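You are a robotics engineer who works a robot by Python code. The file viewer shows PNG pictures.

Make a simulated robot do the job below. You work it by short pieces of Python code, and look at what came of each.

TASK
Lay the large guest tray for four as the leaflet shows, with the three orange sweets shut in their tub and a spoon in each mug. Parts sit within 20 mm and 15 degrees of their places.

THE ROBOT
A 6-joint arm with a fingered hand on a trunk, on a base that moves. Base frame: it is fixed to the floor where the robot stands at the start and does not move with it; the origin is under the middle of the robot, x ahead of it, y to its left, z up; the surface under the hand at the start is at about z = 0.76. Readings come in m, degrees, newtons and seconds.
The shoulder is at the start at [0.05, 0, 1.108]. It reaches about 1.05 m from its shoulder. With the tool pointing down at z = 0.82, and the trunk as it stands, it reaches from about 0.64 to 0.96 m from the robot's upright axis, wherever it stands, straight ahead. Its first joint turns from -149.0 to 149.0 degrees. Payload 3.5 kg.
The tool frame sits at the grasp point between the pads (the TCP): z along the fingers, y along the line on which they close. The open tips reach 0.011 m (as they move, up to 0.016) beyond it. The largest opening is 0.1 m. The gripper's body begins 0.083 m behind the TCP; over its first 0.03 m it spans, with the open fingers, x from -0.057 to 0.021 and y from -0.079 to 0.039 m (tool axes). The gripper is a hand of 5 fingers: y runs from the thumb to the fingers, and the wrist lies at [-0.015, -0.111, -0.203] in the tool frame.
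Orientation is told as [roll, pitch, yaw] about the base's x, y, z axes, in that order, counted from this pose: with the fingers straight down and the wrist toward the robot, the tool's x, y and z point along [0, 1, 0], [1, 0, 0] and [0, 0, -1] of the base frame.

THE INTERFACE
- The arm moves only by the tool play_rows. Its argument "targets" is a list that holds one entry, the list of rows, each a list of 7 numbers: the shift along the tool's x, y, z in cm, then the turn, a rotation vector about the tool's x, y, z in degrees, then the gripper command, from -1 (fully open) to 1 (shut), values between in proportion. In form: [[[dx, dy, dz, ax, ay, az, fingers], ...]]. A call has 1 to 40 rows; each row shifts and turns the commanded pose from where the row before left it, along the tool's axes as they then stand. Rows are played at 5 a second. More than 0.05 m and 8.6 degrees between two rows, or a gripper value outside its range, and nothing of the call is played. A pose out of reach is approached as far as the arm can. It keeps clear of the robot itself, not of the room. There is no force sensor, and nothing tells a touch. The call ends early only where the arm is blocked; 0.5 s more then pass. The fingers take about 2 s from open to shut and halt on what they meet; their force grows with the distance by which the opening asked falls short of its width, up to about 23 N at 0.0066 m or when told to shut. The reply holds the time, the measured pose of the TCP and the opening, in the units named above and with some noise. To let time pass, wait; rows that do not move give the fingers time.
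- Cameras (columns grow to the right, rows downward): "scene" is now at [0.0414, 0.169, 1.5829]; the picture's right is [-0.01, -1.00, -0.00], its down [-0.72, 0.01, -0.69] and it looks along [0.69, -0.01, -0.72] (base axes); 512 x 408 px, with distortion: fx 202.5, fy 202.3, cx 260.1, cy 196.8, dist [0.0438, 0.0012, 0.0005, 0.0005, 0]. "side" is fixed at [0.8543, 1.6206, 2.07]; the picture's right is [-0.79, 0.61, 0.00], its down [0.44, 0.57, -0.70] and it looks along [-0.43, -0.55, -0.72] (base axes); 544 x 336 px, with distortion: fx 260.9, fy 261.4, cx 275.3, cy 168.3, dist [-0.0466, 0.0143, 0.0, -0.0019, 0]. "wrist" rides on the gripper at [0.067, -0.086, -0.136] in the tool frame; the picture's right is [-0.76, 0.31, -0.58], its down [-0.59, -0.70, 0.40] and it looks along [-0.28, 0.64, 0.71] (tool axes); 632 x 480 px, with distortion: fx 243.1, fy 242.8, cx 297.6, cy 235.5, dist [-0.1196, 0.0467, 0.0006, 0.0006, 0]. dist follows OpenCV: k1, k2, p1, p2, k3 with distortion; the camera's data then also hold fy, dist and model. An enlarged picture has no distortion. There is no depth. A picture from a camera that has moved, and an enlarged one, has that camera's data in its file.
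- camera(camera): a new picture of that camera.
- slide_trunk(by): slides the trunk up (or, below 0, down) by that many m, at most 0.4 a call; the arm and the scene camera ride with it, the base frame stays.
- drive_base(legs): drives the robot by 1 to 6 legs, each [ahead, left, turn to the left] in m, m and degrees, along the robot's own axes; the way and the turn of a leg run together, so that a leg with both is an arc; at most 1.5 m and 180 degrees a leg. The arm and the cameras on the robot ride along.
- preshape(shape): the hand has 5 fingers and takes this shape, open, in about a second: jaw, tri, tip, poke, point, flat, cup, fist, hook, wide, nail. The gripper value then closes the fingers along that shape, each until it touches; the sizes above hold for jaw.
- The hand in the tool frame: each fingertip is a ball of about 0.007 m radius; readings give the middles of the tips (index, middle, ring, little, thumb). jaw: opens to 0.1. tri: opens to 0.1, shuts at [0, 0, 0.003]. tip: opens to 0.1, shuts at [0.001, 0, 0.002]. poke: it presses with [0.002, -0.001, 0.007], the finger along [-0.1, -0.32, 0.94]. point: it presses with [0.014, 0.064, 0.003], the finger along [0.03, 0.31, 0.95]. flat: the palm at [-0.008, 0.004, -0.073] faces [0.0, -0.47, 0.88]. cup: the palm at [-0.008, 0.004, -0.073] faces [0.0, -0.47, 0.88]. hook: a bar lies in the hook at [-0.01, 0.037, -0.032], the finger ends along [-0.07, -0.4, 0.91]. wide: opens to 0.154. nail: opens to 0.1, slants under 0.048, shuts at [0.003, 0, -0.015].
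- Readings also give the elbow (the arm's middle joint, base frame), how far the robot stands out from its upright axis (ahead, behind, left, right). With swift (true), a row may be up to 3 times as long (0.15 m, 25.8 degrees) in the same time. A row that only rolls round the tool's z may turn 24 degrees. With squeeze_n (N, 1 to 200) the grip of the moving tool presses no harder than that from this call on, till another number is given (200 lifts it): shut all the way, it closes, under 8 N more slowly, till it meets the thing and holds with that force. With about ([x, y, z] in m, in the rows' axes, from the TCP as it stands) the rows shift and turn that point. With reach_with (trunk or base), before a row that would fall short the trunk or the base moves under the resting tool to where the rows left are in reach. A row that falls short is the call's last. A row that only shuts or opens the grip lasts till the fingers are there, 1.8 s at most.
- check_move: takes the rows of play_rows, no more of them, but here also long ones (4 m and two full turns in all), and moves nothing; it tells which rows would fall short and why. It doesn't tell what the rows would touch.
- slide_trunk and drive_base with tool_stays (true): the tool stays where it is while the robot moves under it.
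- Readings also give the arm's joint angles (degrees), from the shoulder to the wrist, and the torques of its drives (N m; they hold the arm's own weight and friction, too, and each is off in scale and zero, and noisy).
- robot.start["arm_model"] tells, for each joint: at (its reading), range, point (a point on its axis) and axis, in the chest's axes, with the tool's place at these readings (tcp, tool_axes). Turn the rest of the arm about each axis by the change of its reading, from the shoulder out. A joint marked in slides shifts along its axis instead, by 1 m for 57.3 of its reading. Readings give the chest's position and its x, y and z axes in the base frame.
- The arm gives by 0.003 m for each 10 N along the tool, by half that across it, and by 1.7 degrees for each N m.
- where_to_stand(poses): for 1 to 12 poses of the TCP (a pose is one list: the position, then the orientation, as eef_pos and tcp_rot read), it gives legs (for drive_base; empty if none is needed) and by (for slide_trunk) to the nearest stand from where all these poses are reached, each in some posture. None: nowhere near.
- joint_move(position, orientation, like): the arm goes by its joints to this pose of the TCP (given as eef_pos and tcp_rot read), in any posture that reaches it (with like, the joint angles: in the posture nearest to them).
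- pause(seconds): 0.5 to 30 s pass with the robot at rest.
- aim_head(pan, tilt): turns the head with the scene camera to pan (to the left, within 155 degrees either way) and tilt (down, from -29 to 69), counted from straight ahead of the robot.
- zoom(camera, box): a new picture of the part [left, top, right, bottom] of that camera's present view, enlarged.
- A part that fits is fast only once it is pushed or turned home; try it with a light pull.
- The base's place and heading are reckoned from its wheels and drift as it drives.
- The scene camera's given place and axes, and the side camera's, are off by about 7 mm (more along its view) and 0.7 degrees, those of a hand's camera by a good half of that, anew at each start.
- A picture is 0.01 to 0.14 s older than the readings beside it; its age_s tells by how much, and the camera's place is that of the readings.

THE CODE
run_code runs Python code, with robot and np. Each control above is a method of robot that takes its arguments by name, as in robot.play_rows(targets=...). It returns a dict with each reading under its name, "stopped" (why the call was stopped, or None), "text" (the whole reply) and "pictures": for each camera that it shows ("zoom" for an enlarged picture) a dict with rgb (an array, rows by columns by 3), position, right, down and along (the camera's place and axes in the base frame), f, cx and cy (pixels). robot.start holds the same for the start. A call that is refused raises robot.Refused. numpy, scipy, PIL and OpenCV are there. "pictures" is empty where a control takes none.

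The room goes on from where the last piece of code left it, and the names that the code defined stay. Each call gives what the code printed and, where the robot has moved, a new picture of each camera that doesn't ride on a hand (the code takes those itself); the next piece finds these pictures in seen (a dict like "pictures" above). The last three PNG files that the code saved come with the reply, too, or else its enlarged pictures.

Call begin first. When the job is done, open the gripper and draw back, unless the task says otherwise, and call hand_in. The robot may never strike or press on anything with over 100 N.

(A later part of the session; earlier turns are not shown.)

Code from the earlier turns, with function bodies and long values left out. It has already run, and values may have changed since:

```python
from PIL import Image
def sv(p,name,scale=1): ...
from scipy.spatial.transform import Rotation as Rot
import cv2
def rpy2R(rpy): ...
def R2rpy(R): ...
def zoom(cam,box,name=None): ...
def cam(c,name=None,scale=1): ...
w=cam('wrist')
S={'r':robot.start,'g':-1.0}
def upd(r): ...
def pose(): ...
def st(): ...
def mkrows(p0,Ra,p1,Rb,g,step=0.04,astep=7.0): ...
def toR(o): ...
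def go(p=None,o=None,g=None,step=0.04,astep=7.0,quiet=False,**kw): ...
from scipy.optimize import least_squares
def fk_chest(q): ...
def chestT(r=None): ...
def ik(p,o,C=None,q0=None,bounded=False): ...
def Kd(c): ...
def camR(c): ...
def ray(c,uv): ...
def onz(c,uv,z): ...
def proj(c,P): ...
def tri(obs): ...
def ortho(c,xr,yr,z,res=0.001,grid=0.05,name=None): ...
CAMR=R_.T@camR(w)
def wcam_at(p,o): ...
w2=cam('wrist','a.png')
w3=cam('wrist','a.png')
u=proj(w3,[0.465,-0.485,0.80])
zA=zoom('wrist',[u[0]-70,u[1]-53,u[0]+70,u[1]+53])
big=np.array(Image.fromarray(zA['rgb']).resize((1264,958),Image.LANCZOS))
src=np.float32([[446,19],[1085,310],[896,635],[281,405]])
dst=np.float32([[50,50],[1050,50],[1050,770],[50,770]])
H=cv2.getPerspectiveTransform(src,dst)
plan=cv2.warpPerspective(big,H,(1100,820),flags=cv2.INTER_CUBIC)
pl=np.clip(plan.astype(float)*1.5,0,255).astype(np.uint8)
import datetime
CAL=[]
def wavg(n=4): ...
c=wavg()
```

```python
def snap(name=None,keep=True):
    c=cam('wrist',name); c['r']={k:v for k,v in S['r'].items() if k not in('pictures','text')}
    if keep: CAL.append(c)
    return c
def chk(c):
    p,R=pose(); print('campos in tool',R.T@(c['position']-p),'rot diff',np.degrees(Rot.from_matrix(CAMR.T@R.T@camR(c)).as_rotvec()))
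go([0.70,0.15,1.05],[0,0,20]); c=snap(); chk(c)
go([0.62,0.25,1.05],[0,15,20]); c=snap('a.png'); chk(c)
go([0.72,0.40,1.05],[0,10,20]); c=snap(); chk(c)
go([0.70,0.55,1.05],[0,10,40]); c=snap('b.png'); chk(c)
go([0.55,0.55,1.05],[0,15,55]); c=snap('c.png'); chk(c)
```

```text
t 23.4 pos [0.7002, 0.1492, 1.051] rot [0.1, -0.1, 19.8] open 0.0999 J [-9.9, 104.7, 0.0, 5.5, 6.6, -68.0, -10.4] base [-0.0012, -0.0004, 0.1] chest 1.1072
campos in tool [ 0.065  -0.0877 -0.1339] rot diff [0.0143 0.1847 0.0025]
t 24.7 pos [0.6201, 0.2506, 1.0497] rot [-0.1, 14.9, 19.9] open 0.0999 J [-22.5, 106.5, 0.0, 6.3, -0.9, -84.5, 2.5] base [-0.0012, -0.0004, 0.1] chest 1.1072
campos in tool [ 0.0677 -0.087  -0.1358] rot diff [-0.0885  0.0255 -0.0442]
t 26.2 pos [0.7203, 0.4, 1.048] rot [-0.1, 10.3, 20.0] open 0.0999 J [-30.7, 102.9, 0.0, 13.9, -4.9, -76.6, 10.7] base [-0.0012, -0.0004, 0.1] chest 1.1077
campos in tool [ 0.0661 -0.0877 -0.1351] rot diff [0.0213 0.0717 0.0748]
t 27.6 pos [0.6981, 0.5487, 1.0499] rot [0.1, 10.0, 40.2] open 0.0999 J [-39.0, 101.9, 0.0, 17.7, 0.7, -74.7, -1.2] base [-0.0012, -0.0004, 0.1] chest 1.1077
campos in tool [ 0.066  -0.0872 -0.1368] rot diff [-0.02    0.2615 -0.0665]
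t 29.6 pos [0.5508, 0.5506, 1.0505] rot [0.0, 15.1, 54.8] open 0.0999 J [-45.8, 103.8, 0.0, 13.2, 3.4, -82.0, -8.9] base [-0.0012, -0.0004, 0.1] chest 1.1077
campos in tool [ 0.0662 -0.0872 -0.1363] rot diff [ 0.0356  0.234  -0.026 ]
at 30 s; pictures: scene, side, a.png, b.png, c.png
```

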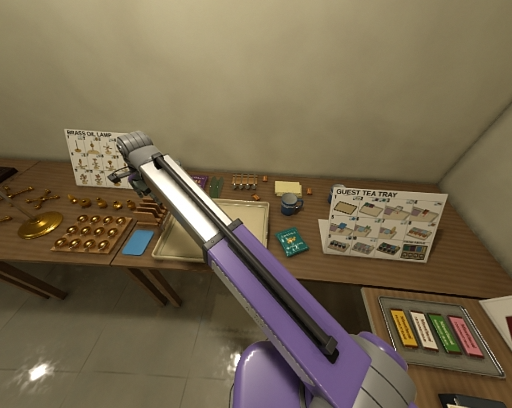

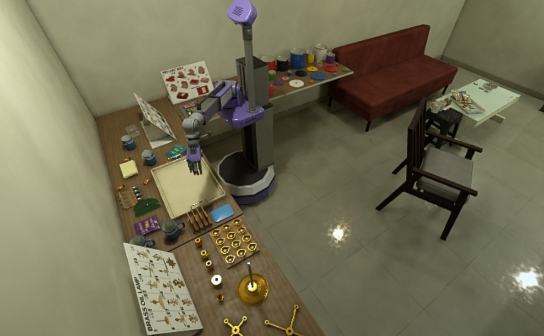

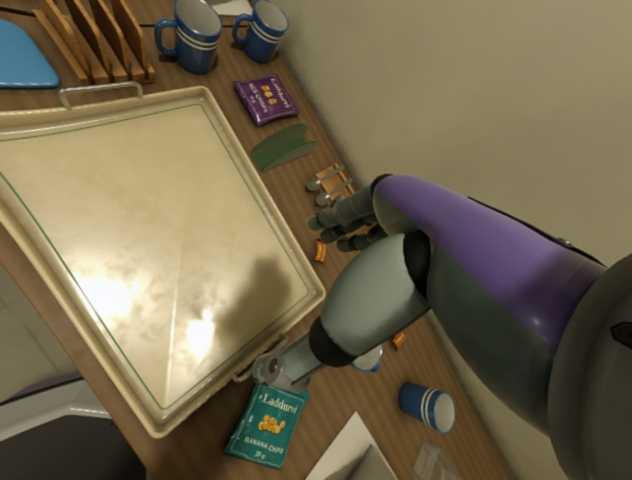

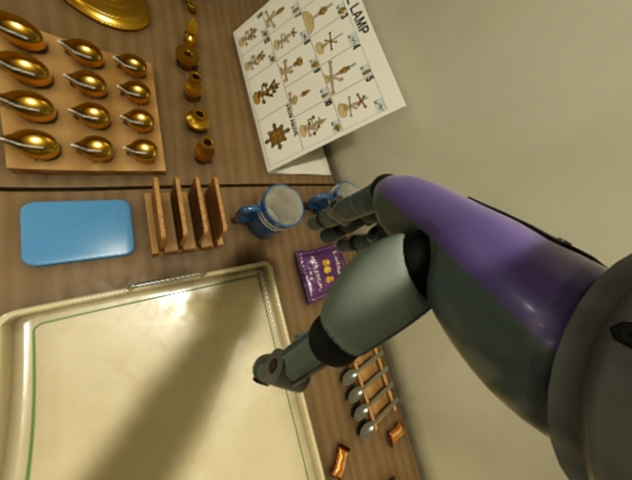

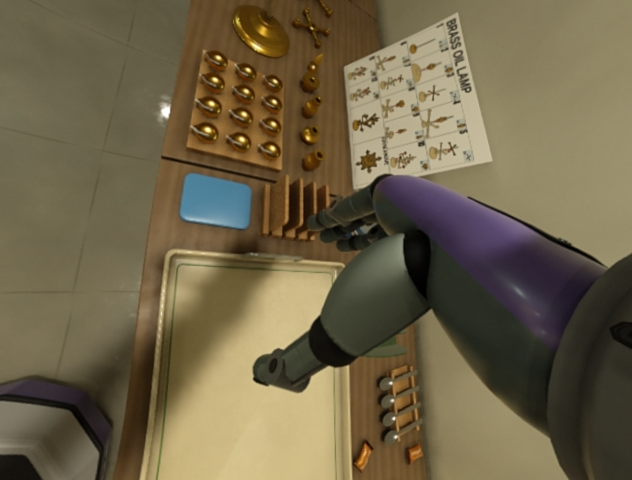

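```python
for p,o in [([0.66,0.45,1.05],[0,10,-10]),([0.75,0.35,1.02],[0,10,-30]),([0.70,0.2,1.0],[0,20,-10]),([0.65,0.05,1.05],[0,20,-20]),([0.66,0.0,1.08],[0,15,30]),([0.72,0.2,1.08],[0,10,60])]:
    print(ik(np.array(p),o)[1]); go(p,o); snap()
HM=np.full((480,632),255,np.uint8)
cv2.fillPoly(HM,[np.array([[300,210],[380,168],[470,188],[632,235],[632,480],[540,480],[535,425],[425,325],[345,375],[300,400],[245,390],[245,355],[305,320],[340,260],[305,240]])],0)
sift=cv2.SIFT_create(nfeatures=4000,contrastThreshold=0.02)
def feats(c,mask=None,xr=(0.3,1.15),yr=(-0.7,1.1),z=0.76,res=0.001):
    im=ortho(c,xr,yr,z,res,grid=0)
    m=dict(c); m['rgb']=np.dstack([mask if mask is not None else np.full(c['rgb'].shape[:2],255,np.uint8)]*3)
    mm=ortho(m,xr,yr,z,res,grid=0)[...,0]; mm=cv2.erode((mm>250).astype(np.uint8)*255,np.ones((15,15),np.uint8))
    k,d=sift.detectAndCompute(cv2.cvtColor(im,cv2.COLOR_RGB2GRAY),mm)
    if d is None: return np.zeros((0,3)),np.zeros((0,2)),d
    P=np.array([[xr[1]-q.pt[1]*res,yr[1]-q.pt[0]*res,z] for q in k])
    return P,proj(c,P).reshape(-1,2),d
IM=[w,w2,w3]+CAL
FE=[feats(c,HM) for c in IM]
bf=cv2.BFMatcher()
def match(a,b,tol=0.06):
    if a[2] is None or b[2] is None or len(b[2])<2: return []
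    out=[]
    for m,n in bf.knnMatch(a[2],b[2],k=2):
        if m.distance<0.7*n.distance and np.linalg.norm(a[0][m.queryIdx]-b[0][m.trainIdx])<tol: out.append((a[1][m.queryIdx],b[1][m.trainIdx]))
    return out
MT={}
for i in range(len(IM)):
    for j in range(i+1,len(IM)):
        m=match(FE[i],FE[j])
        if len(m)>=4: MT[i,j]=np.array(m)
print({k:len(v) for k,v in MT.items()})
```

```text
True
t 32.1 pos [0.6604, 0.4507, 1.0501] rot [0.1, 9.7, -9.8] open 0.0999 J [-39.9, 103.2, 0.0, 13.4, -20.4, -84.9, 48.4] base [-0.0012, -0.0004, 0.1] chest 1.1077
True
t 33.6 pos [0.7496, 0.3494, 1.0203] rot [0.1, 10.5, -29.9] open 0.0999 J [-30.6, 100.3, 0.0, 14.9, -22.9, -86.6, 59.3] base [-0.0012, -0.0004, 0.1] chest 1.1077
True
t 34.8 pos [0.6993, 0.2, 1.0014] rot [-0.1, 19.6, -10.3] open 0.0999 J [-17.3, 100.7, 0.0, 9.8, -8.0, -85.3, 27.1] base [-0.0012, -0.0004, 0.1] chest 1.1077
True
t 36.2 pos [0.6518, 0.0489, 1.0486] rot [0.4, 20.2, -19.9] open 0.0999 J [-4.6, 106.7, 0.0, 6.3, -6.6, -91.1, 23.6] base [-0.0012, -0.0004, 0.1] chest 1.1072
True
t 38.4 pos [0.6599, 0.0006, 1.0809] rot [-0.5, 15.1, 30.1] open 0.0999 J [4.0, 109.2, 0.0, 7.1, 11.8, -90.6, -32.2] base [-0.0012, -0.0004, 0.1] chest 1.1072
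True
t 40.1 pos [0.7204, 0.1993, 1.0808] rot [0.1, 10.3, 60.0] open 0.0999 J [-11.1, 106.3, 0.0, 11.8, 19.9, -88.1, -46.3] base [-0.0012, -0.0004, 0.1] chest 1.1072
{(0, 1): 4, (0, 3): 5, (0, 4): 17, (0, 5): 6, (0, 6): 10, (0, 9): 4, (0, 14): 13, (0, 15): 24, (0, 16): 7, (1, 2): 62, (3, 4): 5, (4, 5): 12, (4, 6): 9, (4, 13): 4, (4, 14): 25, (4, 15): 18, (4, 16): 6, (5, 6): 35, (5, 7): 9, (5, 8): 6, (5, 9): 6, (5, 11): 4, (5, 12): 13, (5, 13): 44, (5, 14): 69, (5, 15): 35, (5, 16): 16, (6, 7): 89, (6, 8): 32, (6, 9): 11, (6, 11): 22, (6, 12): 18, (6, 13): 51, (6, 14): 60, (6, 15): 78, (6, 16): 97, (7, 8): 42, (7, 9): 7, (7, 10): 5, (7, 11): 39, (7, 12): 24, (7, 13): 33, (7, 14): 12, (7, 15): 44, (7, 16): 56, (8, 9): 48, (8, 10): 20, (8, 11): 74, (8, 12): 47, (8, 13): 8, (8, 15): 10, (8, 16): 34, (9, 10): 125, (9, 11): 83, (9, 12): 32, (9, 13): 8, (9, 14): 4, (9, 15): 6, (9, 16): 8, (10, 11): 12, (10, 12): 9, (10, 13): 4, (10, 15): 4, (10, 16): 5, (11, 12): 51, (11, 13): 19, (11, 14): 4, (11, 15): 14, (11, 16): 10, (12, 13): 55, (12, 14): 14, (12, 15): 12, (12, 16): 10, (13, 14): 27, (13, 15): 19, (13, 16): 34, (14, 15): 82, (14, 16): 32, (15, 16): 49}
at 40 s; pictures: scene, side
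```

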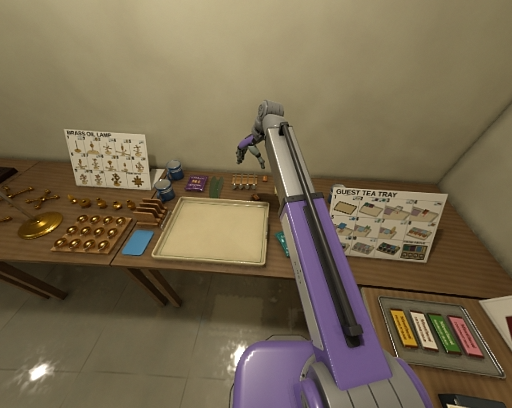

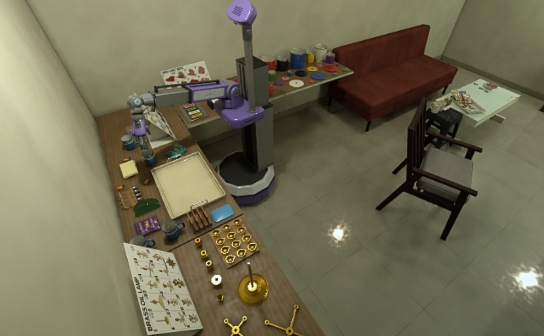

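```python
def corr(c,x):
    M=camR(c); M2=M@Rot.from_rotvec(np.radians(x[3:6])).as_matrix()
    d=dict(c); d.update(position=np.array(c['position'])+M@(np.array(x[:3])/1000),right=M2[:,0],down=M2[:,1],along=M2[:,2]); return d
def nrm(c,uv):
    K,d=Kd(c); n=cv2.undistortPointsIter(np.array(uv,float).reshape(-1,1,2),K,d,None,None,(3,50,1e-9)).reshape(-1,2)
    v=np.c_[n,np.ones(len(n))]; return v/np.linalg.norm(v,axis=1,keepdims=True)
NM={k:(nrm(IM[k[0]],v[:,0]),nrm(IM[k[1]],v[:,1])) for k,v in MT.items()}
def epi(cs,pts=False):
    Rs=[camR(c) for c in cs]; out=[];PP=[]
    for (i,j),(a,b) in NM.items():
        va=a@Rs[i].T; vb=b@Rs[j].T; t=cs[j]['position']-cs[i]['position']
        n=np.cross(va,vb); 
        e=n@t/np.sqrt(np.sum(np.cross(t,va)**2,1)+np.sum(np.cross(t,vb)**2,1))*243
        out.append(e)
        if pts:
            s=np.sum(np.cross(t,vb)*n,1)/np.sum(n*n,1); PP.append(np.c_[cs[i]['position']+va*s[:,None],e,np.linalg.norm(n,axis=1)])
    return np.vstack(PP) if pts else np.concatenate(out)
e0=epi(IM); print('before',np.median(np.abs(e0)))
s=least_squares(lambda x:epi([corr(c,x) for c in IM]),np.zeros(6),loss='cauchy',f_scale=0.4)
print(s.x,np.median(np.abs(s.fun)))
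N=len(IM)
def f(x):
    cs=[corr(c,x[:6]+x[6+6*i:12+6*i]) for i,c in enumerate(IM)]
    e=epi(cs); e=np.sign(e)*np.sqrt(np.log1p((e/0.3)**2))
    pr=(x[6:].reshape(N,6)/np.array([.7,.7,.7,.1,.1,.1])).ravel()
    return np.r_[e,pr]
s2=least_squares(f,np.r_[s.x,np.zeros(6*N)],max_nfev=30)
print(s2.x[:6],s2.x[6:].reshape(N,6).std(0))
cs=[corr(c,s2.x[:6]+s2.x[6+6*i:12+6*i]) for i,c in enumerate(IM)]
print(np.median(np.abs(epi(cs))))
PP=epi(cs,True); g=PP[(np.abs(PP[:,3])<0.5)&(PP[:,4]>0.25)]
print(np.histogram(g[:,2],bins=np.arange(0.73,0.80,0.002)))
```

```text
before 0.5476080797117331
[-0.6153  3.4659  6.5406  0.1512 -0.0146  0.2501] 0.3783414718000597
[-2.4032  2.7574  4.2576  0.1904  0.1772  0.1192] [0.2945 0.4263 0.2605 0.0551 0.06   0.0434]
0.14403291762522524
(array([ 1,  1,  0,  0,  0,  0,  1,  1,  0,  0,  0,  0,  0,  4,  2,  2,  5, 14,  9, 13, 36, 34, 18, 29, 50, 25, 28, 68, 71, 81, 48,  9,  3,  1,  1]), array([0.73 , 0.732, 0.734, 0.736, 0.738, 0.74 , 0.742, 0.744, 0.746, 0.748, 0.75 , 0.752, 0.754, 0.756, 0.758, 0.76 , 0.762, 0.764, 0.766, 0.768, 0.77 ,
       0.772, 0.774, 0.776, 0.778, 0.78 , 0.782, 0.784, 0.786, 0.788, 0.79 , 0.792, 0.794, 0.796, 0.798, 0.8  ]))
at 40 s; pictures: none, as the robot has not moved
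```

```python
XW=s2.x[:6].copy()
from scipy.ndimage import map_coordinates
def trayT(t):
    a=np.radians(t[2]); v=np.array([np.cos(a),np.sin(a),0]); u=np.array([np.sin(a),-np.cos(a),0]); return np.array([t[0],t[1],t[3]]),u,v
def line_obs(c,t,dims,rng=0.008,mask=None,n=25):
    o,u,v=trayT(t); obs=[]
    img=c['rgb'].astype(float); Rch=cv2.GaussianBlur(img[...,0],(0,0),0.5); G=cv2.GaussianBlur(img[...,1],(0,0),0.5)
    ds=np.linspace(-rng,rng,81)
    for side,(nv,tv,h,l) in enumerate([(u,v,dims[0]/2,dims[1]/2),(-u,v,dims[0]/2,dims[1]/2),(v,u,dims[1]/2,dims[0]/2),(-v,u,dims[1]/2,dims[0]/2)]):
        for s_ in np.linspace(-l+0.02,l-0.02,n):
            P=o+nv*(h+ds[:,None])+tv*s_; uv=proj(c,P)
            if np.isnan(uv).any() or uv.min()<2 or uv[:,0].max()>img.shape[1]-3 or uv[:,1].max()>img.shape[0]-3: continue
            if np.linalg.norm(ray(c,uv[40])[0]-(P[40]-c['position'])/np.linalg.norm(P[40]-c['position']))>0.01: continue
            if mask is not None and mask[uv[:,1].astype(int),uv[:,0].astype(int)].min()==0: continue
            r_=map_coordinates(Rch,uv[:,::-1].T,order=3,prefilter=False); g_=map_coordinates(G,uv[:,::-1].T,order=3,prefilter=False)
            sc=(g_-r_)/(g_+r_+1)-0.15*np.log(r_+1); sc=sc-np.polyval(np.polyfit(ds,sc,1),ds); k=sc.argmax()
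            if 3<k<77 and sc[k]>0.02 and g_[k]/r_[k]>0.88 and np.median(r_)>90: obs.append((side,*uv[k]))
    return np.array(obs).reshape(-1,3)
def line_res(c,ob,t,dims):
    if len(ob)==0: return np.zeros(0)
    o,u,v=trayT(t); P=onz(c,ob[:,1:],t[3]).reshape(-1,3)-o
    Nn=np.array([u,-u,v,-v])[ob[:,0].astype(int)]; h=np.array([dims[0],dims[0],dims[1],dims[1]])[ob[:,0].astype(int)]/2
    return (np.sum(P*Nn,1)-h)*1000
c=cs[7]
ortho(c,[0.35,1.1],[-0.2,0.8],0.765,name='a.png')
c=cs[-1]; im=c['rgb'].copy(); p,R=pose()
im=cv2.resize(im,None,fx=2,fy=2,interpolation=cv2.INTER_CUBIC)
for cc,col in((IM[-1],(255,0,0)),(corr(IM[-1],XW),(0,255,0))):
  for ft in S['r']['fingertips']:
    P=p+R@np.array(ft); uv=proj(cc,P)*2+.5; rr=0.007/np.linalg.norm(P-cc['position'])*243*2
    cv2.circle(im,tuple(uv.round().astype(int)),int(rr),col,1)
sv(im[330:830,440:940],'b.png',2)
```

```text
at 40 s; pictures: a.png, b.png
```

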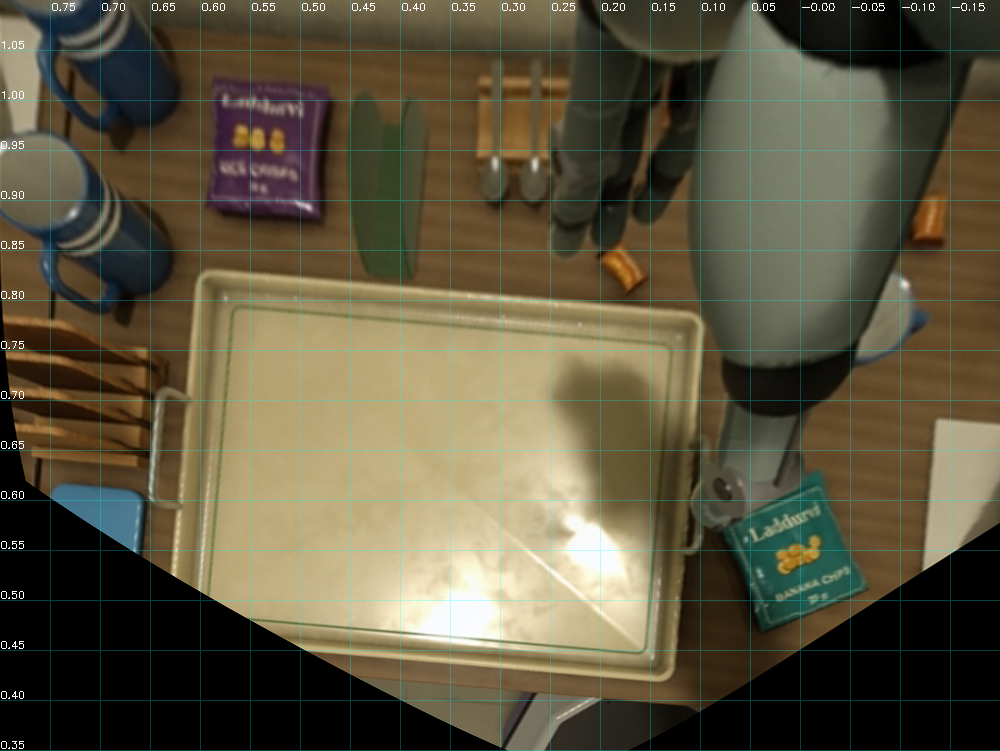

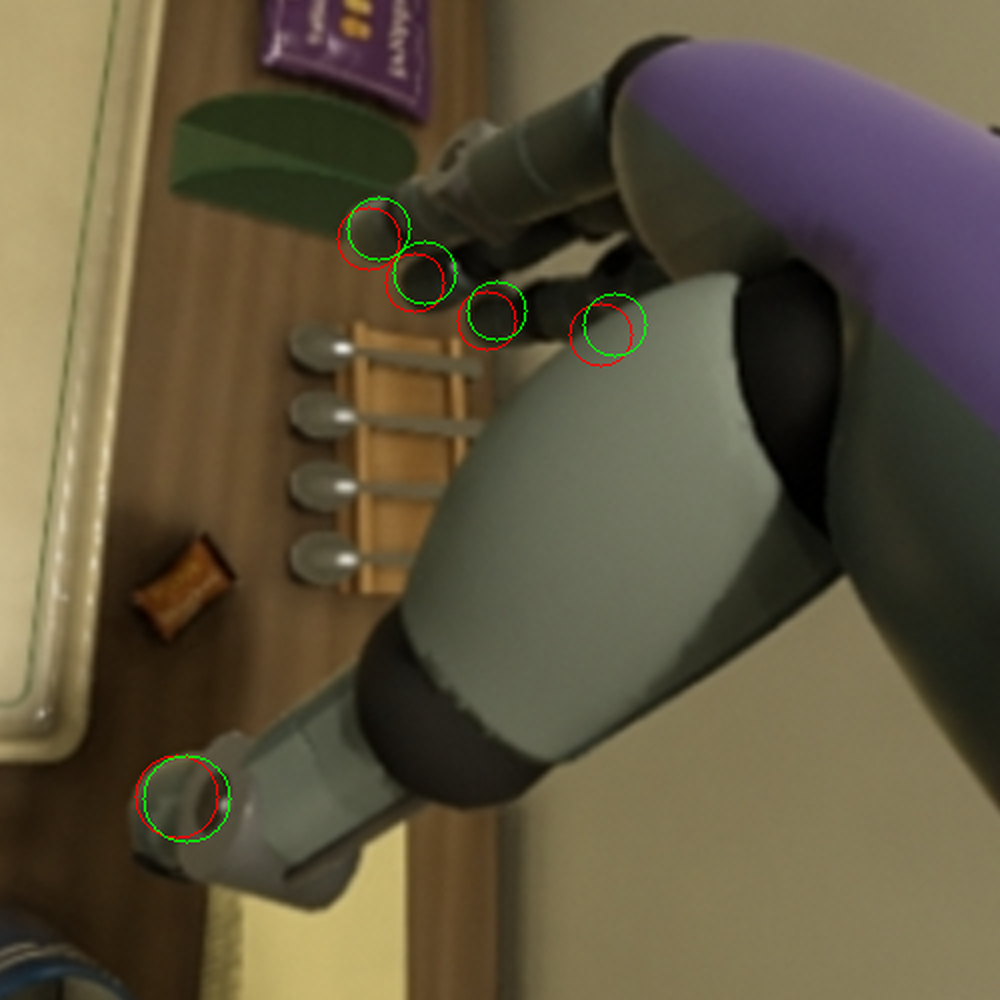

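```python
t0=np.array([0.620,0.361,-5.0,0.765]); d0=np.array([0.44,0.31])
OB=[line_obs(c,t0,d0,mask=HM) for c in cs]; print([len(o) for o in OB])
def rob(e,s): return np.sign(e)*np.sqrt(np.log1p((e/s)**2))
def f(x):
    cs_=[corr(c,x[:6]+x[12+6*i:18+6*i]) for i,c in enumerate(IM)]
    t=x[6:10]/[1000,1000,1,1000]; d=x[10:12]/1000
    e=rob(epi(cs_),0.3)*0.7
    l=np.concatenate([rob(line_res(c,o,t,d),0.5) for c,o in zip(cs_,OB)])*0.7
    pr=(x[12:].reshape(N,6)/np.array([.7,.7,.7,.1,.1,.1])).ravel()
    return np.r_[e,l,pr,x[:6]/[4,4,5,.4,.4,.4]]
s3=least_squares(f,np.r_[s2.x[:6],t0*[1000,1000,1,1000],d0*1000,s2.x[6:]],max_nfev=25)
print(s3.x[:12],s3.x[12:].reshape(N,6).std(0))
cov=np.linalg.inv(s3.jac.T@s3.jac); print(np.sqrt(np.diag(cov))[:12])
cs=[corr(c,s3.x[:6]+s3.x[12+6*i:18+6*i]) for i,c in enumerate(IM)]
TR=s3.x[6:10]/[1000,1000,1,1000]; DIM=s3.x[10:12]/1000
print([round(float(np.median(np.abs(line_res(c,o,TR,DIM)))),2) for c,o in zip(cs,OB) if len(o)])
PP=epi(cs,True); g=PP[(np.abs(PP[:,3])<0.5)&(PP[:,4]>0.25)]
print(list(zip(*[np.round(a,3).tolist() for a in np.histogram(g[:,2],bins=np.arange(0.75,0.80,0.002))])))
```

```text
[3, 0, 0, 0, 2, 23, 54, 87, 50, 40, 33, 65, 37, 55, 47, 61, 69]
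[ -2.6709   1.482    4.0832   0.0645   0.2273   0.0809 620.1615 360.4161  -4.9762 766.7803 438.978  309.6862] [0.3049 0.4326 0.288  0.0513 0.0515 0.0357]
[1.0891 0.7075 1.6391 0.0559 0.0569 0.0552 0.601  0.5904 0.0623 2.0662 0.5616 0.4237]
[0.23, 0.17, 0.09, 0.07, 0.09, 0.08, 0.1, 0.11, 0.09, 0.12, 0.06, 0.07, 0.09, 0.07]
[(0, 0.75), (0, 0.752), (0, 0.754), (3, 0.756), (2, 0.758), (3, 0.76), (7, 0.762), (12, 0.764), (10, 0.766), (14, 0.768), (32, 0.77), (34, 0.772), (19, 0.774), (28, 0.776), (43, 0.778), (25, 0.78), (43, 0.782), (77, 0.784), (93, 0.786), (68, 0.788), (26, 0.79), (7, 0.792), (1, 0.794), (2, 0.796), (2, 0.798)]
at 40 s; pictures: none, as the robot has not moved
```

```python
XW=s3.x[:6].copy()
PLAN=dict(green=(-.165,.083),purple=(-.0426,.0824),tub=(.0884,.0826),holder=(.1878,.078),c1=(-.168,-.074),c2=(-.056,-.074),c3=(.056,-.074),c4=(.168,-.074))
def T2W(u_,v_,z=None):
    o,u,v=trayT(TR); p=o+u*u_+v*v_
    if z is not None: p[2]=z
    return p
def W2T(p):
    o,u,v=trayT(TR); d=np.array(p)-o; return np.array([d@u,d@v,d[2]])
for k in PLAN: print(k,T2W(*PLAN[k]))
def grip(g,n=1,**kw):
    S['g']=g; r=upd(robot.play_rows(targets=[[[0,0,0,0,0,0,float(g)]]*n],**kw)); return r
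def shape(s_):
    r=upd(robot.preshape(shape=s_)); S['g']=-1.0; return r
FT={}
for sh in['wide','tri','tip','nail','jaw']:
    shape(sh); FT[sh]=[]
    for g_ in[-1,-.75,-.5,-.25,0,.25,.5,.75,1]:
        r=grip(g_,2); FT[sh].append((g_,r['opening'],np.array(r['fingertips'])))
        print(sh,g_,r['opening'],(np.array(r['fingertips'])*1000).round().astype(int).tolist())
grip(-1,2);st()
```

```text
green [0.7172 0.5176 0.7668]
purple [0.7059 0.3957 0.7668]
tub [0.6948 0.2652 0.7668]
holder [0.6816 0.1666 0.7668]
c1 [0.561  0.5342 0.7668]
c2 [0.5513 0.4226 0.7668]
c3 [0.5416 0.311  0.7668]
c4 [0.5319 0.1995 0.7668]
wide -1 0.1534 [[6, 82, -20], [-11, 84, -16], [-28, 85, -20], [-47, 76, -42], [0, -85, -14]]
wide -0.75 0.1338 [[6, 73, -11], [-11, 75, -7], [-28, 74, -12], [-44, 69, -34], [0, -77, -6]]
wide -0.5 0.114 [[6, 64, -4], [-10, 65, 0], [-28, 65, -4], [-44, 61, -26], [0, -66, -1]]
wide -0.25 0.098 [[6, 54, 0], [-11, 56, 4], [-27, 56, 0], [-43, 51, -20], [0, -55, 4]]
wide 0 0.0742 [[6, 43, 2], [-12, 46, 4], [-27, 46, 0], [-44, 46, -16], [0, -44, 3]]
wide 0.25 0.0576 [[6, 34, 3], [-11, 36, 4], [-27, 37, 1], [-42, 37, -14], [0, -36, 3]]
wide 0.5 0.0393 [[6, 26, 3], [-11, 26, 4], [-28, 27, 0], [-41, 27, -12], [0, -28, 3]]
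wide 0.75 0.0219 [[6, 16, 4], [-12, 17, 3], [-28, 17, 0], [-43, 19, -11], [0, -16, 2]]
wide 1 0.0 [[6, 6, 1], [-11, 4, 4], [-28, 4, 0], [-43, 6, -12], [0, -5, 4]]
tri -1 0.0991 [[8, 55, 0], [-9, 57, 4], [-23, -17, -40], [-34, -16, -48], [0, -58, 3]]
tri -0.75 0.0818 [[8, 50, 1], [-9, 51, 4], [-23, -17, -40], [-34, -17, -49], [0, -52, 3]]
tri -0.5 0.0738 [[8, 44, 4], [-9, 44, 4], [-23, -17, -40], [-34, -15, -48], [0, -45, 4]]
tri -0.25 0.0605 [[10, 38, 3], [-9, 38, 4], [-23, -17, -40], [-33, -16, -49], [0, -39, 2]]
tri 0 0.0499 [[9, 32, 4], [-9, 32, 4], [-24, -17, -41], [-34, -16, -49], [-1, -32, 2]]
tri 0.25 0.0394 [[10, 27, 4], [-9, 27, 3], [-24, -17, -41], [-33, -14, -48], [0, -27, 2]]
tri 0.5 0.0228 [[9, 18, 5], [-10, 19, 4], [-25, -16, -41], [-33, -16, -49], [0, -19, 3]]
tri 0.75 0.0105 [[8, 13, 3], [-9, 13, 5], [-24, -17, -41], [-33, -16, -49], [-1, -14, 3]]
tri 1 0.0 [[4, 7, 1], [-10, 2, 2], [-23, -18, -45], [-32, -18, -56], [-1, -1, 2]]
tip -1 0.1002 [[0, 55, 0], [-9, -12, -32], [-24, -16, -40], [-33, -16, -49], [0, -58, 3]]
tip -0.75 0.0884 [[1, 50, 1], [-9, -12, -32], [-24, -16, -40], [-33, -16, -49], [0, -51, 3]]
tip -0.5 0.0753 [[-1, 44, 3], [-9, -12, -32], [-23, -18, -41], [-33, -16, -48], [0, -46, 2]]
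tip -0.25 0.0613 [[0, 38, 4], [-8, -11, -32], [-23, -18, -41], [-34, -15, -49], [0, -40, 3]]
tip 0 0.0509 [[0, 32, 4], [-8, -11, -32], [-23, -18, -41], [-34, -15, -49], [-1, -33, 3]]
tip 0.25 0.0396 [[0, 25, 3], [-9, -12, -32], [-25, -17, -41], [-34, -16, -49], [0, -26, 2]]
tip 0.5 0.0299 [[1, 19, 3], [-9, -13, -32], [-24, -16, -41], [-33, -16, -49], [0, -21, 3]]
tip 0.75 0.0121 [[1, 13, 2], [-9, -11, -32], [-23, -17, -42], [-33, -16, -49], [0, -14, 3]]
tip 1 0.0 [[4, 2, -1], [-9, -10, -34], [-23, -16, -43], [-34, -16, -51], [2, -6, 4]]
nail -1 0.0983 [[1, 56, -1], [-9, -12, -32], [-24, -16, -41], [-33, -16, -49], [0, -58, 4]]
nail -0.75 0.0781 [[0, 51, 1], [-9, -12, -32], [-24, -16, -41], [-33, -16, -49], [0, -51, 3]]
nail -0.5 0.0759 [[0, 44, 2], [-9, -12, -32], [-24, -16, -41], [-33, -16, -49], [-1, -45, 2]]
nail -0.25 0.0623 [[0, 39, -4], [-9, -12, -32], [-23, -17, -41], [-33, -16, -49], [0, -39, -4]]
nail 0 0.0498 [[1, 32, -12], [-9, -12, -32], [-23, -17, -41], [-33, -16, -49], [1, -31, -12]]
nail 0.25 0.0377 [[2, 26, -14], [-9, -12, -32], [-23, -17, -40], [-33, -16, -49], [2, -26, -14]]
nail 0.5 0.0258 [[2, 20, -14], [-9, -12, -32], [-24, -18, -41], [-33, -15, -48], [2, -22, -15]]
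nail 0.75 0.0124 [[4, 14, -14], [-9, -11, -32], [-24, -17, -40], [-33, -16, -48], [2, -14, -15]]
nail 1 0.0001 [[7, 3, -18], [-8, -13, -34], [-24, -17, -42], [-33, -16, -50], [3, -6, -16]]
jaw -1 0.1 [[6, 56, 1], [-11, 56, 4], [-28, 58, 0], [-44, 55, -21], [1, -58, 3]]
jaw -0.75 0.0873 [[6, 50, 2], [-11, 51, 4], [-27, 50, -1], [-43, 49, -19], [0, -52, 3]]
jaw -0.5 0.0761 [[6, 45, 4], [-11, 45, 4], [-28, 44, 1], [-43, 45, -16], [0, -46, 4]]
jaw -0.25 0.0625 [[6, 38, 4], [-12, 38, 3], [-28, 40, 2], [-42, 39, -15], [1, -40, 2]]
jaw 0 0.0425 [[6, 30, 4], [-10, 28, 3], [-28, 33, 0], [-43, 35, -13], [1, -20, 0]]
jaw 0.25 0.0372 [[7, 26, 4], [-12, 26, 4], [-28, 27, 0], [-42, 27, -12], [-1, -27, 3]]
jaw 0.5 0.027 [[6, 18, 3], [-11, 19, 4], [-28, 20, 0], [-43, 22, -11], [0, -20, 1]]
jaw 0.75 0.0154 [[7, 13, 3], [-11, 14, 2], [-28, 14, 0], [-44, 15, -12], [0, -14, 3]]
jaw 1 0.0002 [[6, 7, 2], [-11, 2, 3], [-29, 4, 0], [-43, 6, -12], [0, -1, 1]]
t 108.8 pos [0.7204, 0.1989, 1.0806] rot [0.2, 10.3, 59.9] open 0.0998 J [-11.1, 106.3, 0.0, 11.8, 20.0, -88.1, -46.2] base [-0.0012, -0.0004, 0.1] chest 1.1072
at 109 s; pictures: scene, side
```

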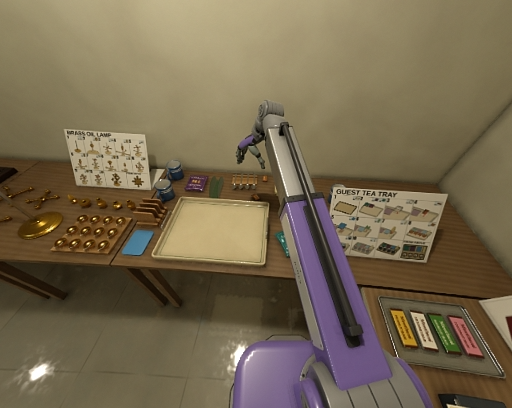

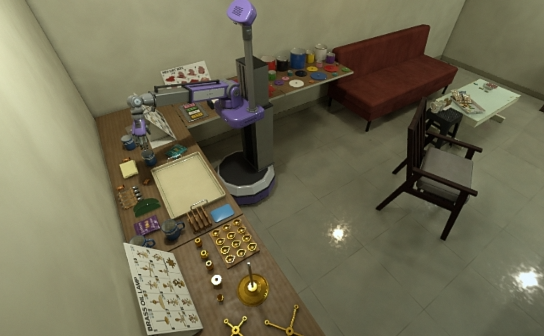

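```python
Wc=np.eye(4)   # odometry frame -> world frame
def toW(c):
    d=dict(c); d['position']=Wc[:3,:3]@np.array(c['position'])+Wc[:3,3]
    for k in('right','down','along'): d[k]=Wc[:3,:3]@np.array(c[k])
    return d
def pose():
    r=S['r']; return Wc[:3,:3]@np.array(r['eef_pos'])+Wc[:3,3],Wc[:3,:3]@rpy2R(r['tcp_rot'])
def chestT(r=None):
    r=r or S['r']; C=np.eye(4); C[:3,:3]=np.array(r['chest axes']).T; C[:3,3]=r['chest position']; return Wc@C
def st():
    r=S['r']; p,R=pose(); print('t',r['time'],'pos',p.round(4),'rpy',R2rpy(R).round(1),'open',r['opening'],'J',r['joint angles'],'chest',chestT()[:3,3].round(3))
def wc(name=None,scale=1):
    c=toW(corr(cam('wrist',name,scale),XW)); return c
def wz(P,half=50,name=None,scale=1,c=None):
    c=c or wc(); u=proj(c,P); hw=half*1.316
    cx=np.clip(u[0],hw,632-hw); cy=np.clip(u[1],half,480-half)
    z=toW(corr(zoom('wrist',[cx-hw,cy-half,cx+hw,cy+half]),XW))
    if name: sv(z,name,scale)
    return z
def trunk(by,**kw):
    r=upd(robot.slide_trunk(by=by,**kw)); st(); return r
go([0.62,0.1,1.08],[0,0,0]); trunk(0.1,tool_stays=True)
print(ik(np.array([0.545,0.005,0.775]),[0,0,-71]), ik(np.array([0.545,0.005,0.9]),[0,0,-71]), ik(np.array([0.545,0.005,1.0]),[0,0,-71]))
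print(ik(T2W(*PLAN['green'],0.78),[0,0,-95]))
go([0.62,0.15,1.0],[0,0,-20]); 
go([0.60,0.15,0.93],[0,0,-70]); A=wc('a.png'); Az=wz([0.545,0.005,0.77],60,'b.png')
```

```text
t 111.1 pos [0.6205 0.1012 1.079 ] rpy [ 0.2 -0.3  0.1] open 0.0995 J [-10.4, 110.5, 0.0, 0.9, -6.2, -73.7, 10.0] chest [-0.     0.002  1.107]
t 112.5 pos [0.6198 0.1002 1.0792] rpy [ 0.1 -0.3  0.2] open 0.0995 J [-10.4, 105.9, 0.0, 0.2, -6.3, -69.3, 10.4] chest [0.001 0.001 1.149]
(array([-13.2,  69.4,   0. ,   0.4, -39.4, -70.3,  98.3]), np.True_) (array([-13.2,  84.2,   0. ,  -1.2, -37.2, -81.9,  88.9]), False) (array([-13.2,  96.7,   0. ,  -1.2, -36.7, -91.9,  81.4]), False)
(array([ -43.5,   79.7,    0. ,   25.7,  -24.7, -107.5,  136.9]), False)
t 113.5 pos [0.6192 0.1528 0.9991] rpy [ -0.1   0.2 -20.2] open 0.0995 J [-20.8, 96.3, 0.0, 0.9, -24.9, -68.8, 44.4] chest [0.001 0.001 1.149]
t 115.6 pos [0.6004 0.1482 0.9315] rpy [  0.1   0.3 -70.2] open 0.0995 J [-26.3, 88.6, 0.0, 4.3, -36.5, -92.6, 96.0] chest [0.001 0.001 1.149]
at 116 s; pictures: scene, side, a.png, b.png
```

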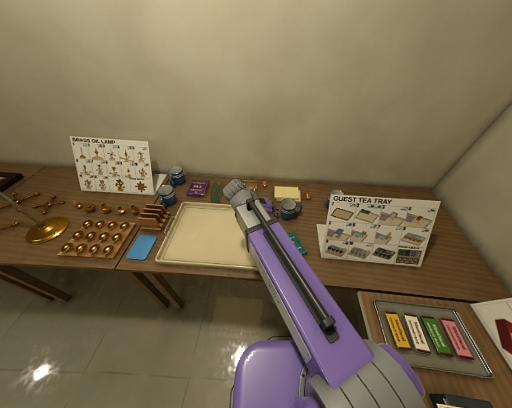

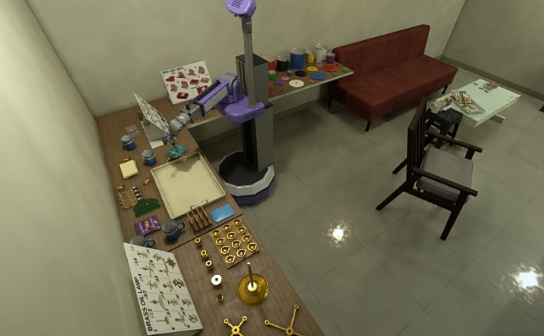

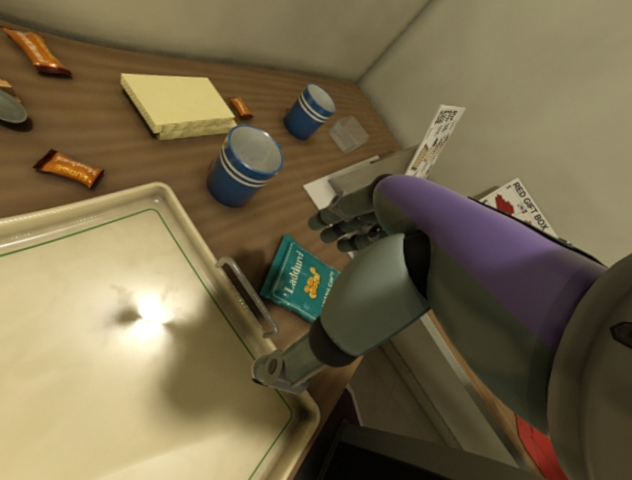

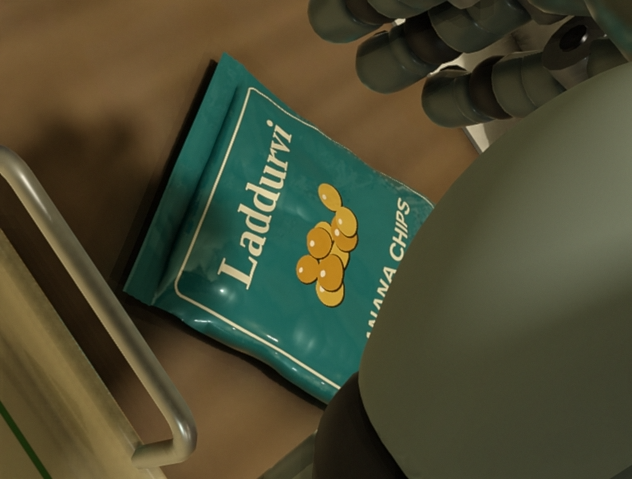

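```python
def rot2(deg):
    M=np.eye(4); M[:3,:3]=Rot.from_euler('z',deg,degrees=True).as_matrix(); return M
def applyT(c,M):
    d=dict(c); d['position']=M[:3,:3]@c['position']+M[:3,3]
    for k in('right','down','along'): d[k]=M[:3,:3]@np.array(c[k])
    return d
def dT(x,ctr):
    M=rot2(x[2]); M[:2,3]=ctr[:2]-M[:2,:2]@ctr[:2]+np.array(x[:2])/1000; return M
def reloc(cams,apply=True,masks=None,rngs=(0.014,0.006)):
    global Wc
    x=np.zeros(3); masks=masks or [HM if c['rgb'].shape[1]==632 and 'dist' in c else None for c in cams]
    for rng in rngs:
        ob=[line_obs(applyT(c,dT(x,TR)),TR,DIM,rng=rng,mask=m,n=40) for c,m in zip(cams,masks)]
        s=least_squares(lambda x:np.concatenate([line_res(applyT(c,dT(x,TR)),o,TR,DIM) for c,o in zip(cams,ob)]),x,loss='cauchy',f_scale=0.7); x=s.x
    allo=np.vstack(ob); inl=np.abs(s.fun)<1.5
    cnt=[int(((allo[:,0]==k)&inl).sum()) for k in range(4)]
    print('reloc',x.round(2),'inliers R,L,back,front',cnt,'of',len(allo),'med',np.median(np.abs(s.fun)).round(2))
    if apply and cnt[0]+cnt[1]>=8 and cnt[2]+cnt[3]>=8: Wc=dT(x,TR)@Wc
    elif apply: print('NOT APPLIED')
    return x
def base():
    b=S['r']['robot x, y, heading']; M=rot2(b[2]); M[:2,3]=b[:2]; return Wc@M
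def drive_to(x,y,h=0,**kw):
    B=base(); d=B[:2,:2].T@(np.array([x,y])-B[:2,3]); dh=h-np.degrees(np.arctan2(B[1,0],B[0,0]))
    legs=[[float(d[0]),float(d[1]),0.0]]
    if abs(dh)>2: legs.append([0,0,float(dh)])
    r=upd(robot.drive_base(legs=legs,**kw)); print('base',base()[:2,3].round(3),r['robot x, y, heading']); return r
def ikb(p,o,b,z=None,q0=(0,95,0,8,0,-65,0)):
    C=rot2(b[2] if len(b)>2 else 0); C[:2,3]=b[:2]; C[2,3]=z if z is not None else chestT()[2,3]
    return ik(np.array(p,float),o,C,q0)
go([0.62,0.12,1.02],[0,0,-20]); go([0.66,0.0,1.06],[0,10,10])
B=wc('a.png'); Bz=wz([0.545,0.005,0.77],60,'b.png')
for b in[(-0.03,0.35),(0,0.35),(0.0,0.3)]:
    print(b,ikb([0.545,0.005,0.78],[0,0,-71],b),ikb([0.545,0.005,0.9],[0,0,-71],b),ikb(T2W(*PLAN['green'],0.78),[0,0,-95],b))
sz=zoom('scene',[130,250,300,400],'c.png')
```

```text
t 117.8 pos [0.6213 0.1202 1.0207] rpy [ -0.1  -0.3 -20. ] open 0.0995 J [-17.3, 98.7, 0.0, 0.4, -23.2, -69.2, 39.7] chest [0.001 0.001 1.149]
t 119.3 pos [0.6599 0.     1.0573] rpy [ 0.1 10.2 10.3] open 0.0995 J [3.0, 103.5, 0.0, 4.3, 6.2, -77.5, -13.3] chest [0.001 0.001 1.149]
(-0.03, 0.35) (array([ 27.3,  72.7,   0. ,   4.6, -33.3, -49.3,  60.6]), np.True_) (array([ 27.3,  85. ,   0. ,   3.2, -28.8, -59.9,  52.8]), np.True_) (array([-22. ,  77.4,   0. ,  16.3, -32.6, -95.3, 119.1]), np.True_)
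(0, 0.35) (array([ 28.8,  71.8,   0. ,   3.1, -33.1, -47.8,  59.6]), np.True_) (array([ 28.8,  84.8,   0. ,   1.7, -28.2, -58.9,  51.4]), np.True_) (array([-22.9,  76.9,   0. ,  14.8, -32.3, -95.4, 120.1]), np.True_)
(0.0, 0.3) (array([ 23.6,  71.1,   0. ,   1.9, -35.4, -49.9,  65.5]), np.True_) (array([ 23.6,  84.5,   0. ,   0.5, -30.4, -61.2,  56.7]), np.True_) (array([-26.5,  77.3,   0. ,  15.9, -31.2, -97.5, 122.9]), np.True_)
at 119 s; pictures: scene, side, a.png, b.png, c.png
```

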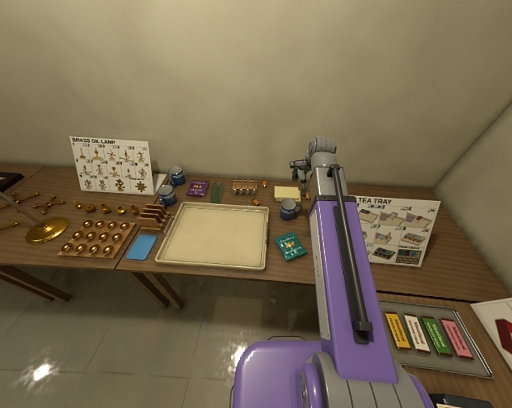

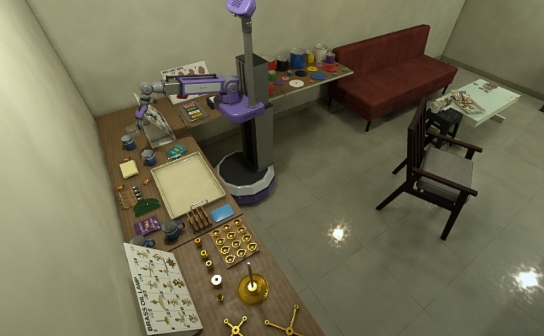

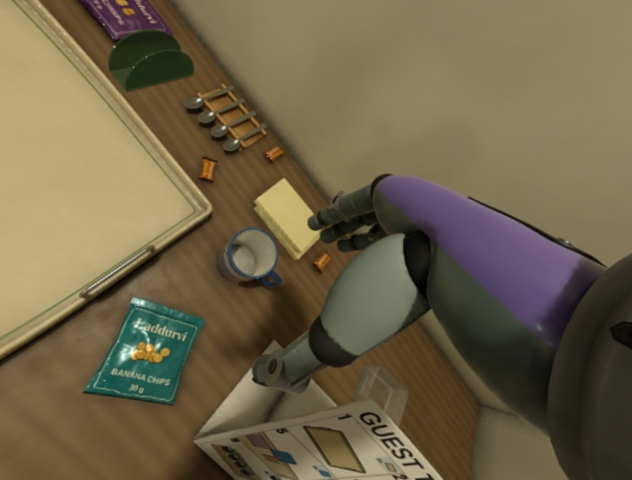

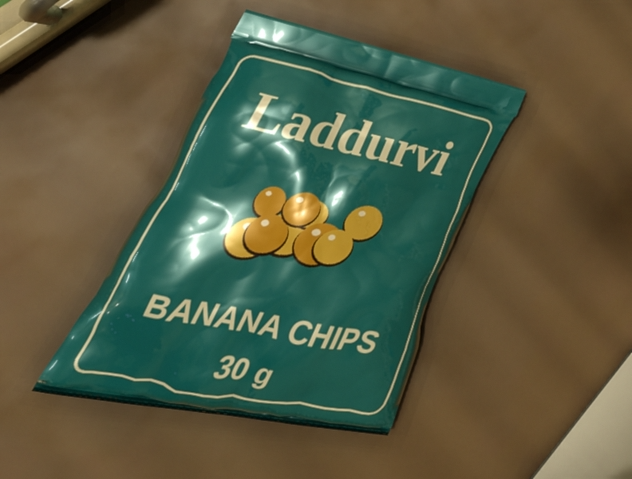

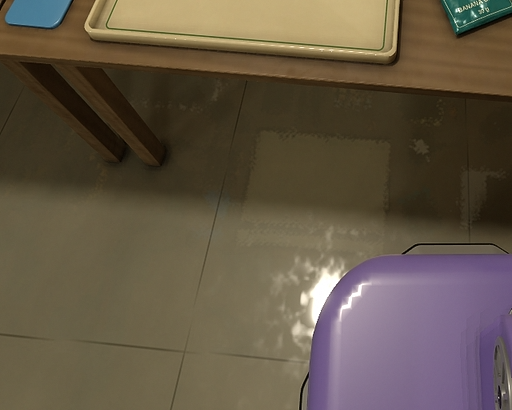

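```python
for n,a,b in [('TL',[123,291],[246,10]),('TR',[224,53],[526,91]),('chipR',[327,190],[363,215]),('chipL',[324,289],[238,230]),('L',[219,285],[244,122]),('idot',[289,127],[451,146])]:
    print(n,tri([(Az,a),(Bz,b)]))
print(onz(Bz,[[246,10],[526,91],[389,433],[33,389]],0.772))
print('legs',onz(sz,[[155,166],[113,162]],0.0))
ortho(Bz,[0.45,0.64],[-0.09,0.11],0.774,res=0.0003,grid=0.02,name='a.png');
```

```text
TL (array([0.5857, 0.0895, 0.7713]), [0.0021, 0.0021])
TR (array([ 0.6284, -0.0154,  0.7718]), [0.0023, 0.0023])
chipR (array([0.56  , 0.0027, 0.7898]), [0.0014, 0.0014])
chipL (array([0.5341, 0.0317, 0.7862]), [0.0012, 0.0012])
L (array([0.5599, 0.0578, 0.7711]), [0.0002, 0.0002])
idot (array([ 0.5918, -0.0039,  0.7888]), [0.0047, 0.0047])
[[ 0.5877  0.0889  0.772 ]
 [ 0.6306 -0.0158  0.772 ]
 [ 0.5132 -0.0636  0.772 ]
 [ 0.47    0.0411  0.772 ]]
legs [[0.4831 0.7409 0.    ]
 [0.4934 0.8503 0.    ]]
at 119 s; pictures: a.png
```

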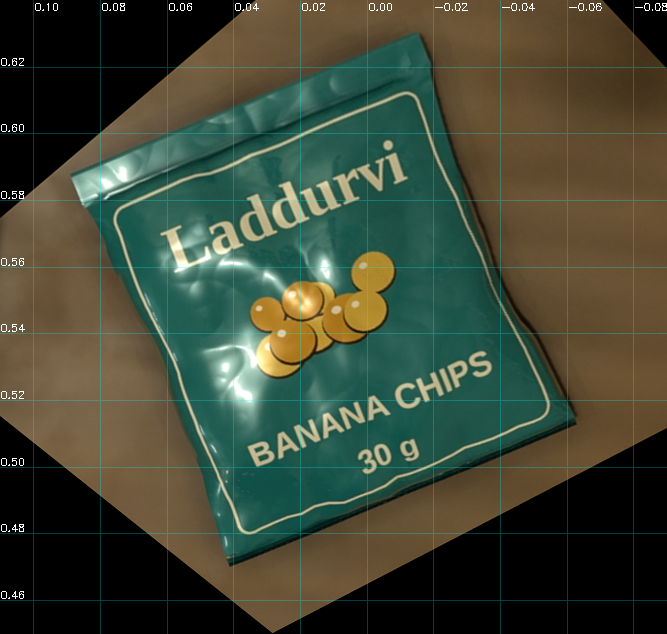

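```python
print('check before drive'); reloc([B],apply=False); reloc([A],apply=False)
go([0.66,0.0,1.06],[0,10,0])
drive_to(-0.01,0.33); st()
c=wc('a.png'); reloc([c])
st()
```

```text
check before drive
reloc [-0.92 -0.26  0.01] inliers R,L,back,front [38, 0, 39, 0] of 77 med 0.08
reloc [ 0.73 -1.3   0.25] inliers R,L,back,front [17, 0, 11, 4] of 32 med 0.02
t 120.2 pos [0.66   0.0006 1.0604] rpy [-0.   9.9 -0.3] open 0.0995 J [1.6, 103.8, 0.0, 4.0, 0.7, -76.7, -1.3] chest [0.001 0.001 1.149]
base [-0.008  0.33 ] [-0.0079, 0.3303, -0.2]
t 122.6 pos [0.6499 0.3357 1.0614] rpy [-0.1  9.9 -0.3] open 0.0995 J [1.6, 103.8, 0.0, 4.0, 0.6, -76.7, -1.4] chest [-0.008  0.337  1.149]
reloc [ 1.04 -3.48  0.  ] inliers R,L,back,front [12, 30, 36, 25] of 103 med 0.09
t 122.6 pos [0.6509 0.3322 1.0614] rpy [-0.1  9.9 -0.3] open 0.0995 J [1.6, 103.8, 0.0, 4.0, 0.6, -76.7, -1.4] chest [-0.007  0.333  1.149]
at 123 s; pictures: scene, side, a.png
```

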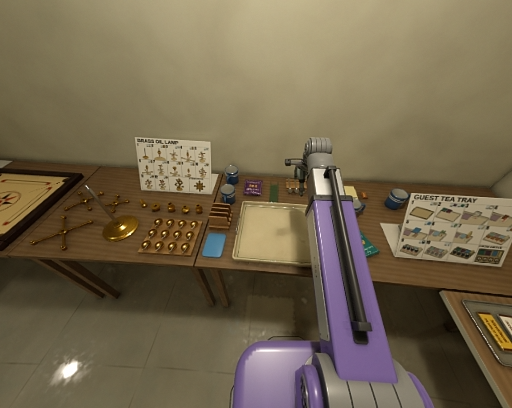

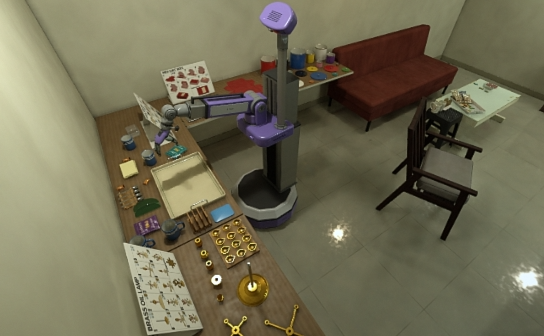

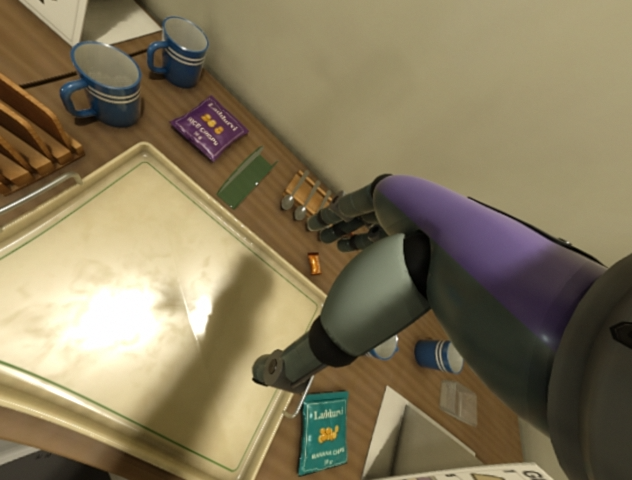

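```python
def rel(d,n=1,rv=(0,0,0),**kw):
    p,R=pose(); dl=R.T@np.array(d,float)*100/n
    return upd(robot.play_rows(targets=[[[*map(float,dl),*[float(a)/n for a in rv],float(S['g'])]]*n],**kw))
shape('tip'); grip(0.9)
go([0.66,0.36,0.83],[0,0,0]); go([0.66,0.36,0.785],[0,0,0],step=0.015)
zc=pose()[0][2]
for i in range(9):
    r=rel([0,0,-0.0015]); zc-=0.0015
    print(round(zc,4),r['eef_pos'][2],r['tcp_rot'],r['joint torques'],r['fingertips'][0],r['fingertips'][4])
    if i>1 and r['joint torques'][5]<0.0: break
rel([0,0,0.04],2); st()
```

```text
t 128.6 pos [0.6596 0.361  0.8282] rpy [ 0.   0.  -0.1] open 0.0154 J [-1.6, 77.1, 0.0, 2.3, -1.5, -40.1, 2.4] chest [-0.007  0.333  1.149]
t 129.7 pos [0.6601 0.3613 0.7854] rpy [ 0.   0.  -0.1] open 0.0154 J [-1.6, 72.6, 0.0, 2.9, -1.6, -35.6, 2.5] chest [-0.007  0.333  1.149]
0.7839 0.7835 [0.0, 0.0, -0.1] [0.46, 11.0, 0.13, -10.88, 0.19, 1.15, -0.15] [0.0012, 0.0103, 0.0018] [0.0003, -0.0108, 0.0027]
0.7824 0.782 [0.0, 0.0, -0.1] [-0.36, 10.79, 0.94, -10.84, -0.07, 1.09, -0.04] [0.0012, 0.0103, 0.0018] [0.0003, -0.0108, 0.0027]
0.7809 0.781 [0.0, 0.0, -0.1] [-0.11, 10.64, 0.09, -11.17, 0.0, 1.33, -0.09] [0.0012, 0.0103, 0.0018] [0.0003, -0.0108, 0.0027]
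0.7794 0.7799 [0.0, 0.0, -0.1] [0.28, 10.66, 0.14, -10.94, 0.18, 1.26, -0.13] [0.0012, 0.0103, 0.0018] [0.0003, -0.0108, 0.0027]
0.7779 0.7779 [0.0, 0.0, -0.1] [0.23, 10.75, 0.41, -10.93, 0.14, 1.06, -0.15] [0.0012, 0.0103, 0.0018] [0.0003, -0.0108, 0.0027]
0.7764 0.7775 [0.0, 0.0, -0.1] [-0.4, 8.91, 0.52, -8.93, 0.09, 0.88, -0.1] [0.0012, 0.0103, 0.0018] [0.0001, -0.0101, 0.0031]
0.7749 0.7774 [0.0, 0.1, -0.1] [0.55, 7.86, 0.47, -5.98, 0.01, 0.71, -0.16] [0.0012, 0.0103, 0.0018] [0.0001, -0.0101, 0.0031]
0.7734 0.7791 [0.1, 0.1, -0.1] [0.74, 6.93, 0.42, -5.32, -0.08, 0.5, -0.25] [0.0012, 0.0103, 0.0018] [0.0003, -0.0098, 0.0015]
0.7719 0.779 [0.1, 0.1, -0.1] [0.82, 5.42, 0.59, -3.17, -0.14, 0.28, -0.29] [0.0012, 0.0103, 0.0018] [0.0003, -0.0098, 0.0015]
t 136.3 pos [0.6596 0.3588 0.8135] rpy [ 0.   0.  -0.1] open 0.0158 J [-1.6, 75.4, 0.0, 2.5, -1.5, -38.4, 2.5] chest [-0.007  0.333  1.148]
at 136 s; pictures: scene, side
```

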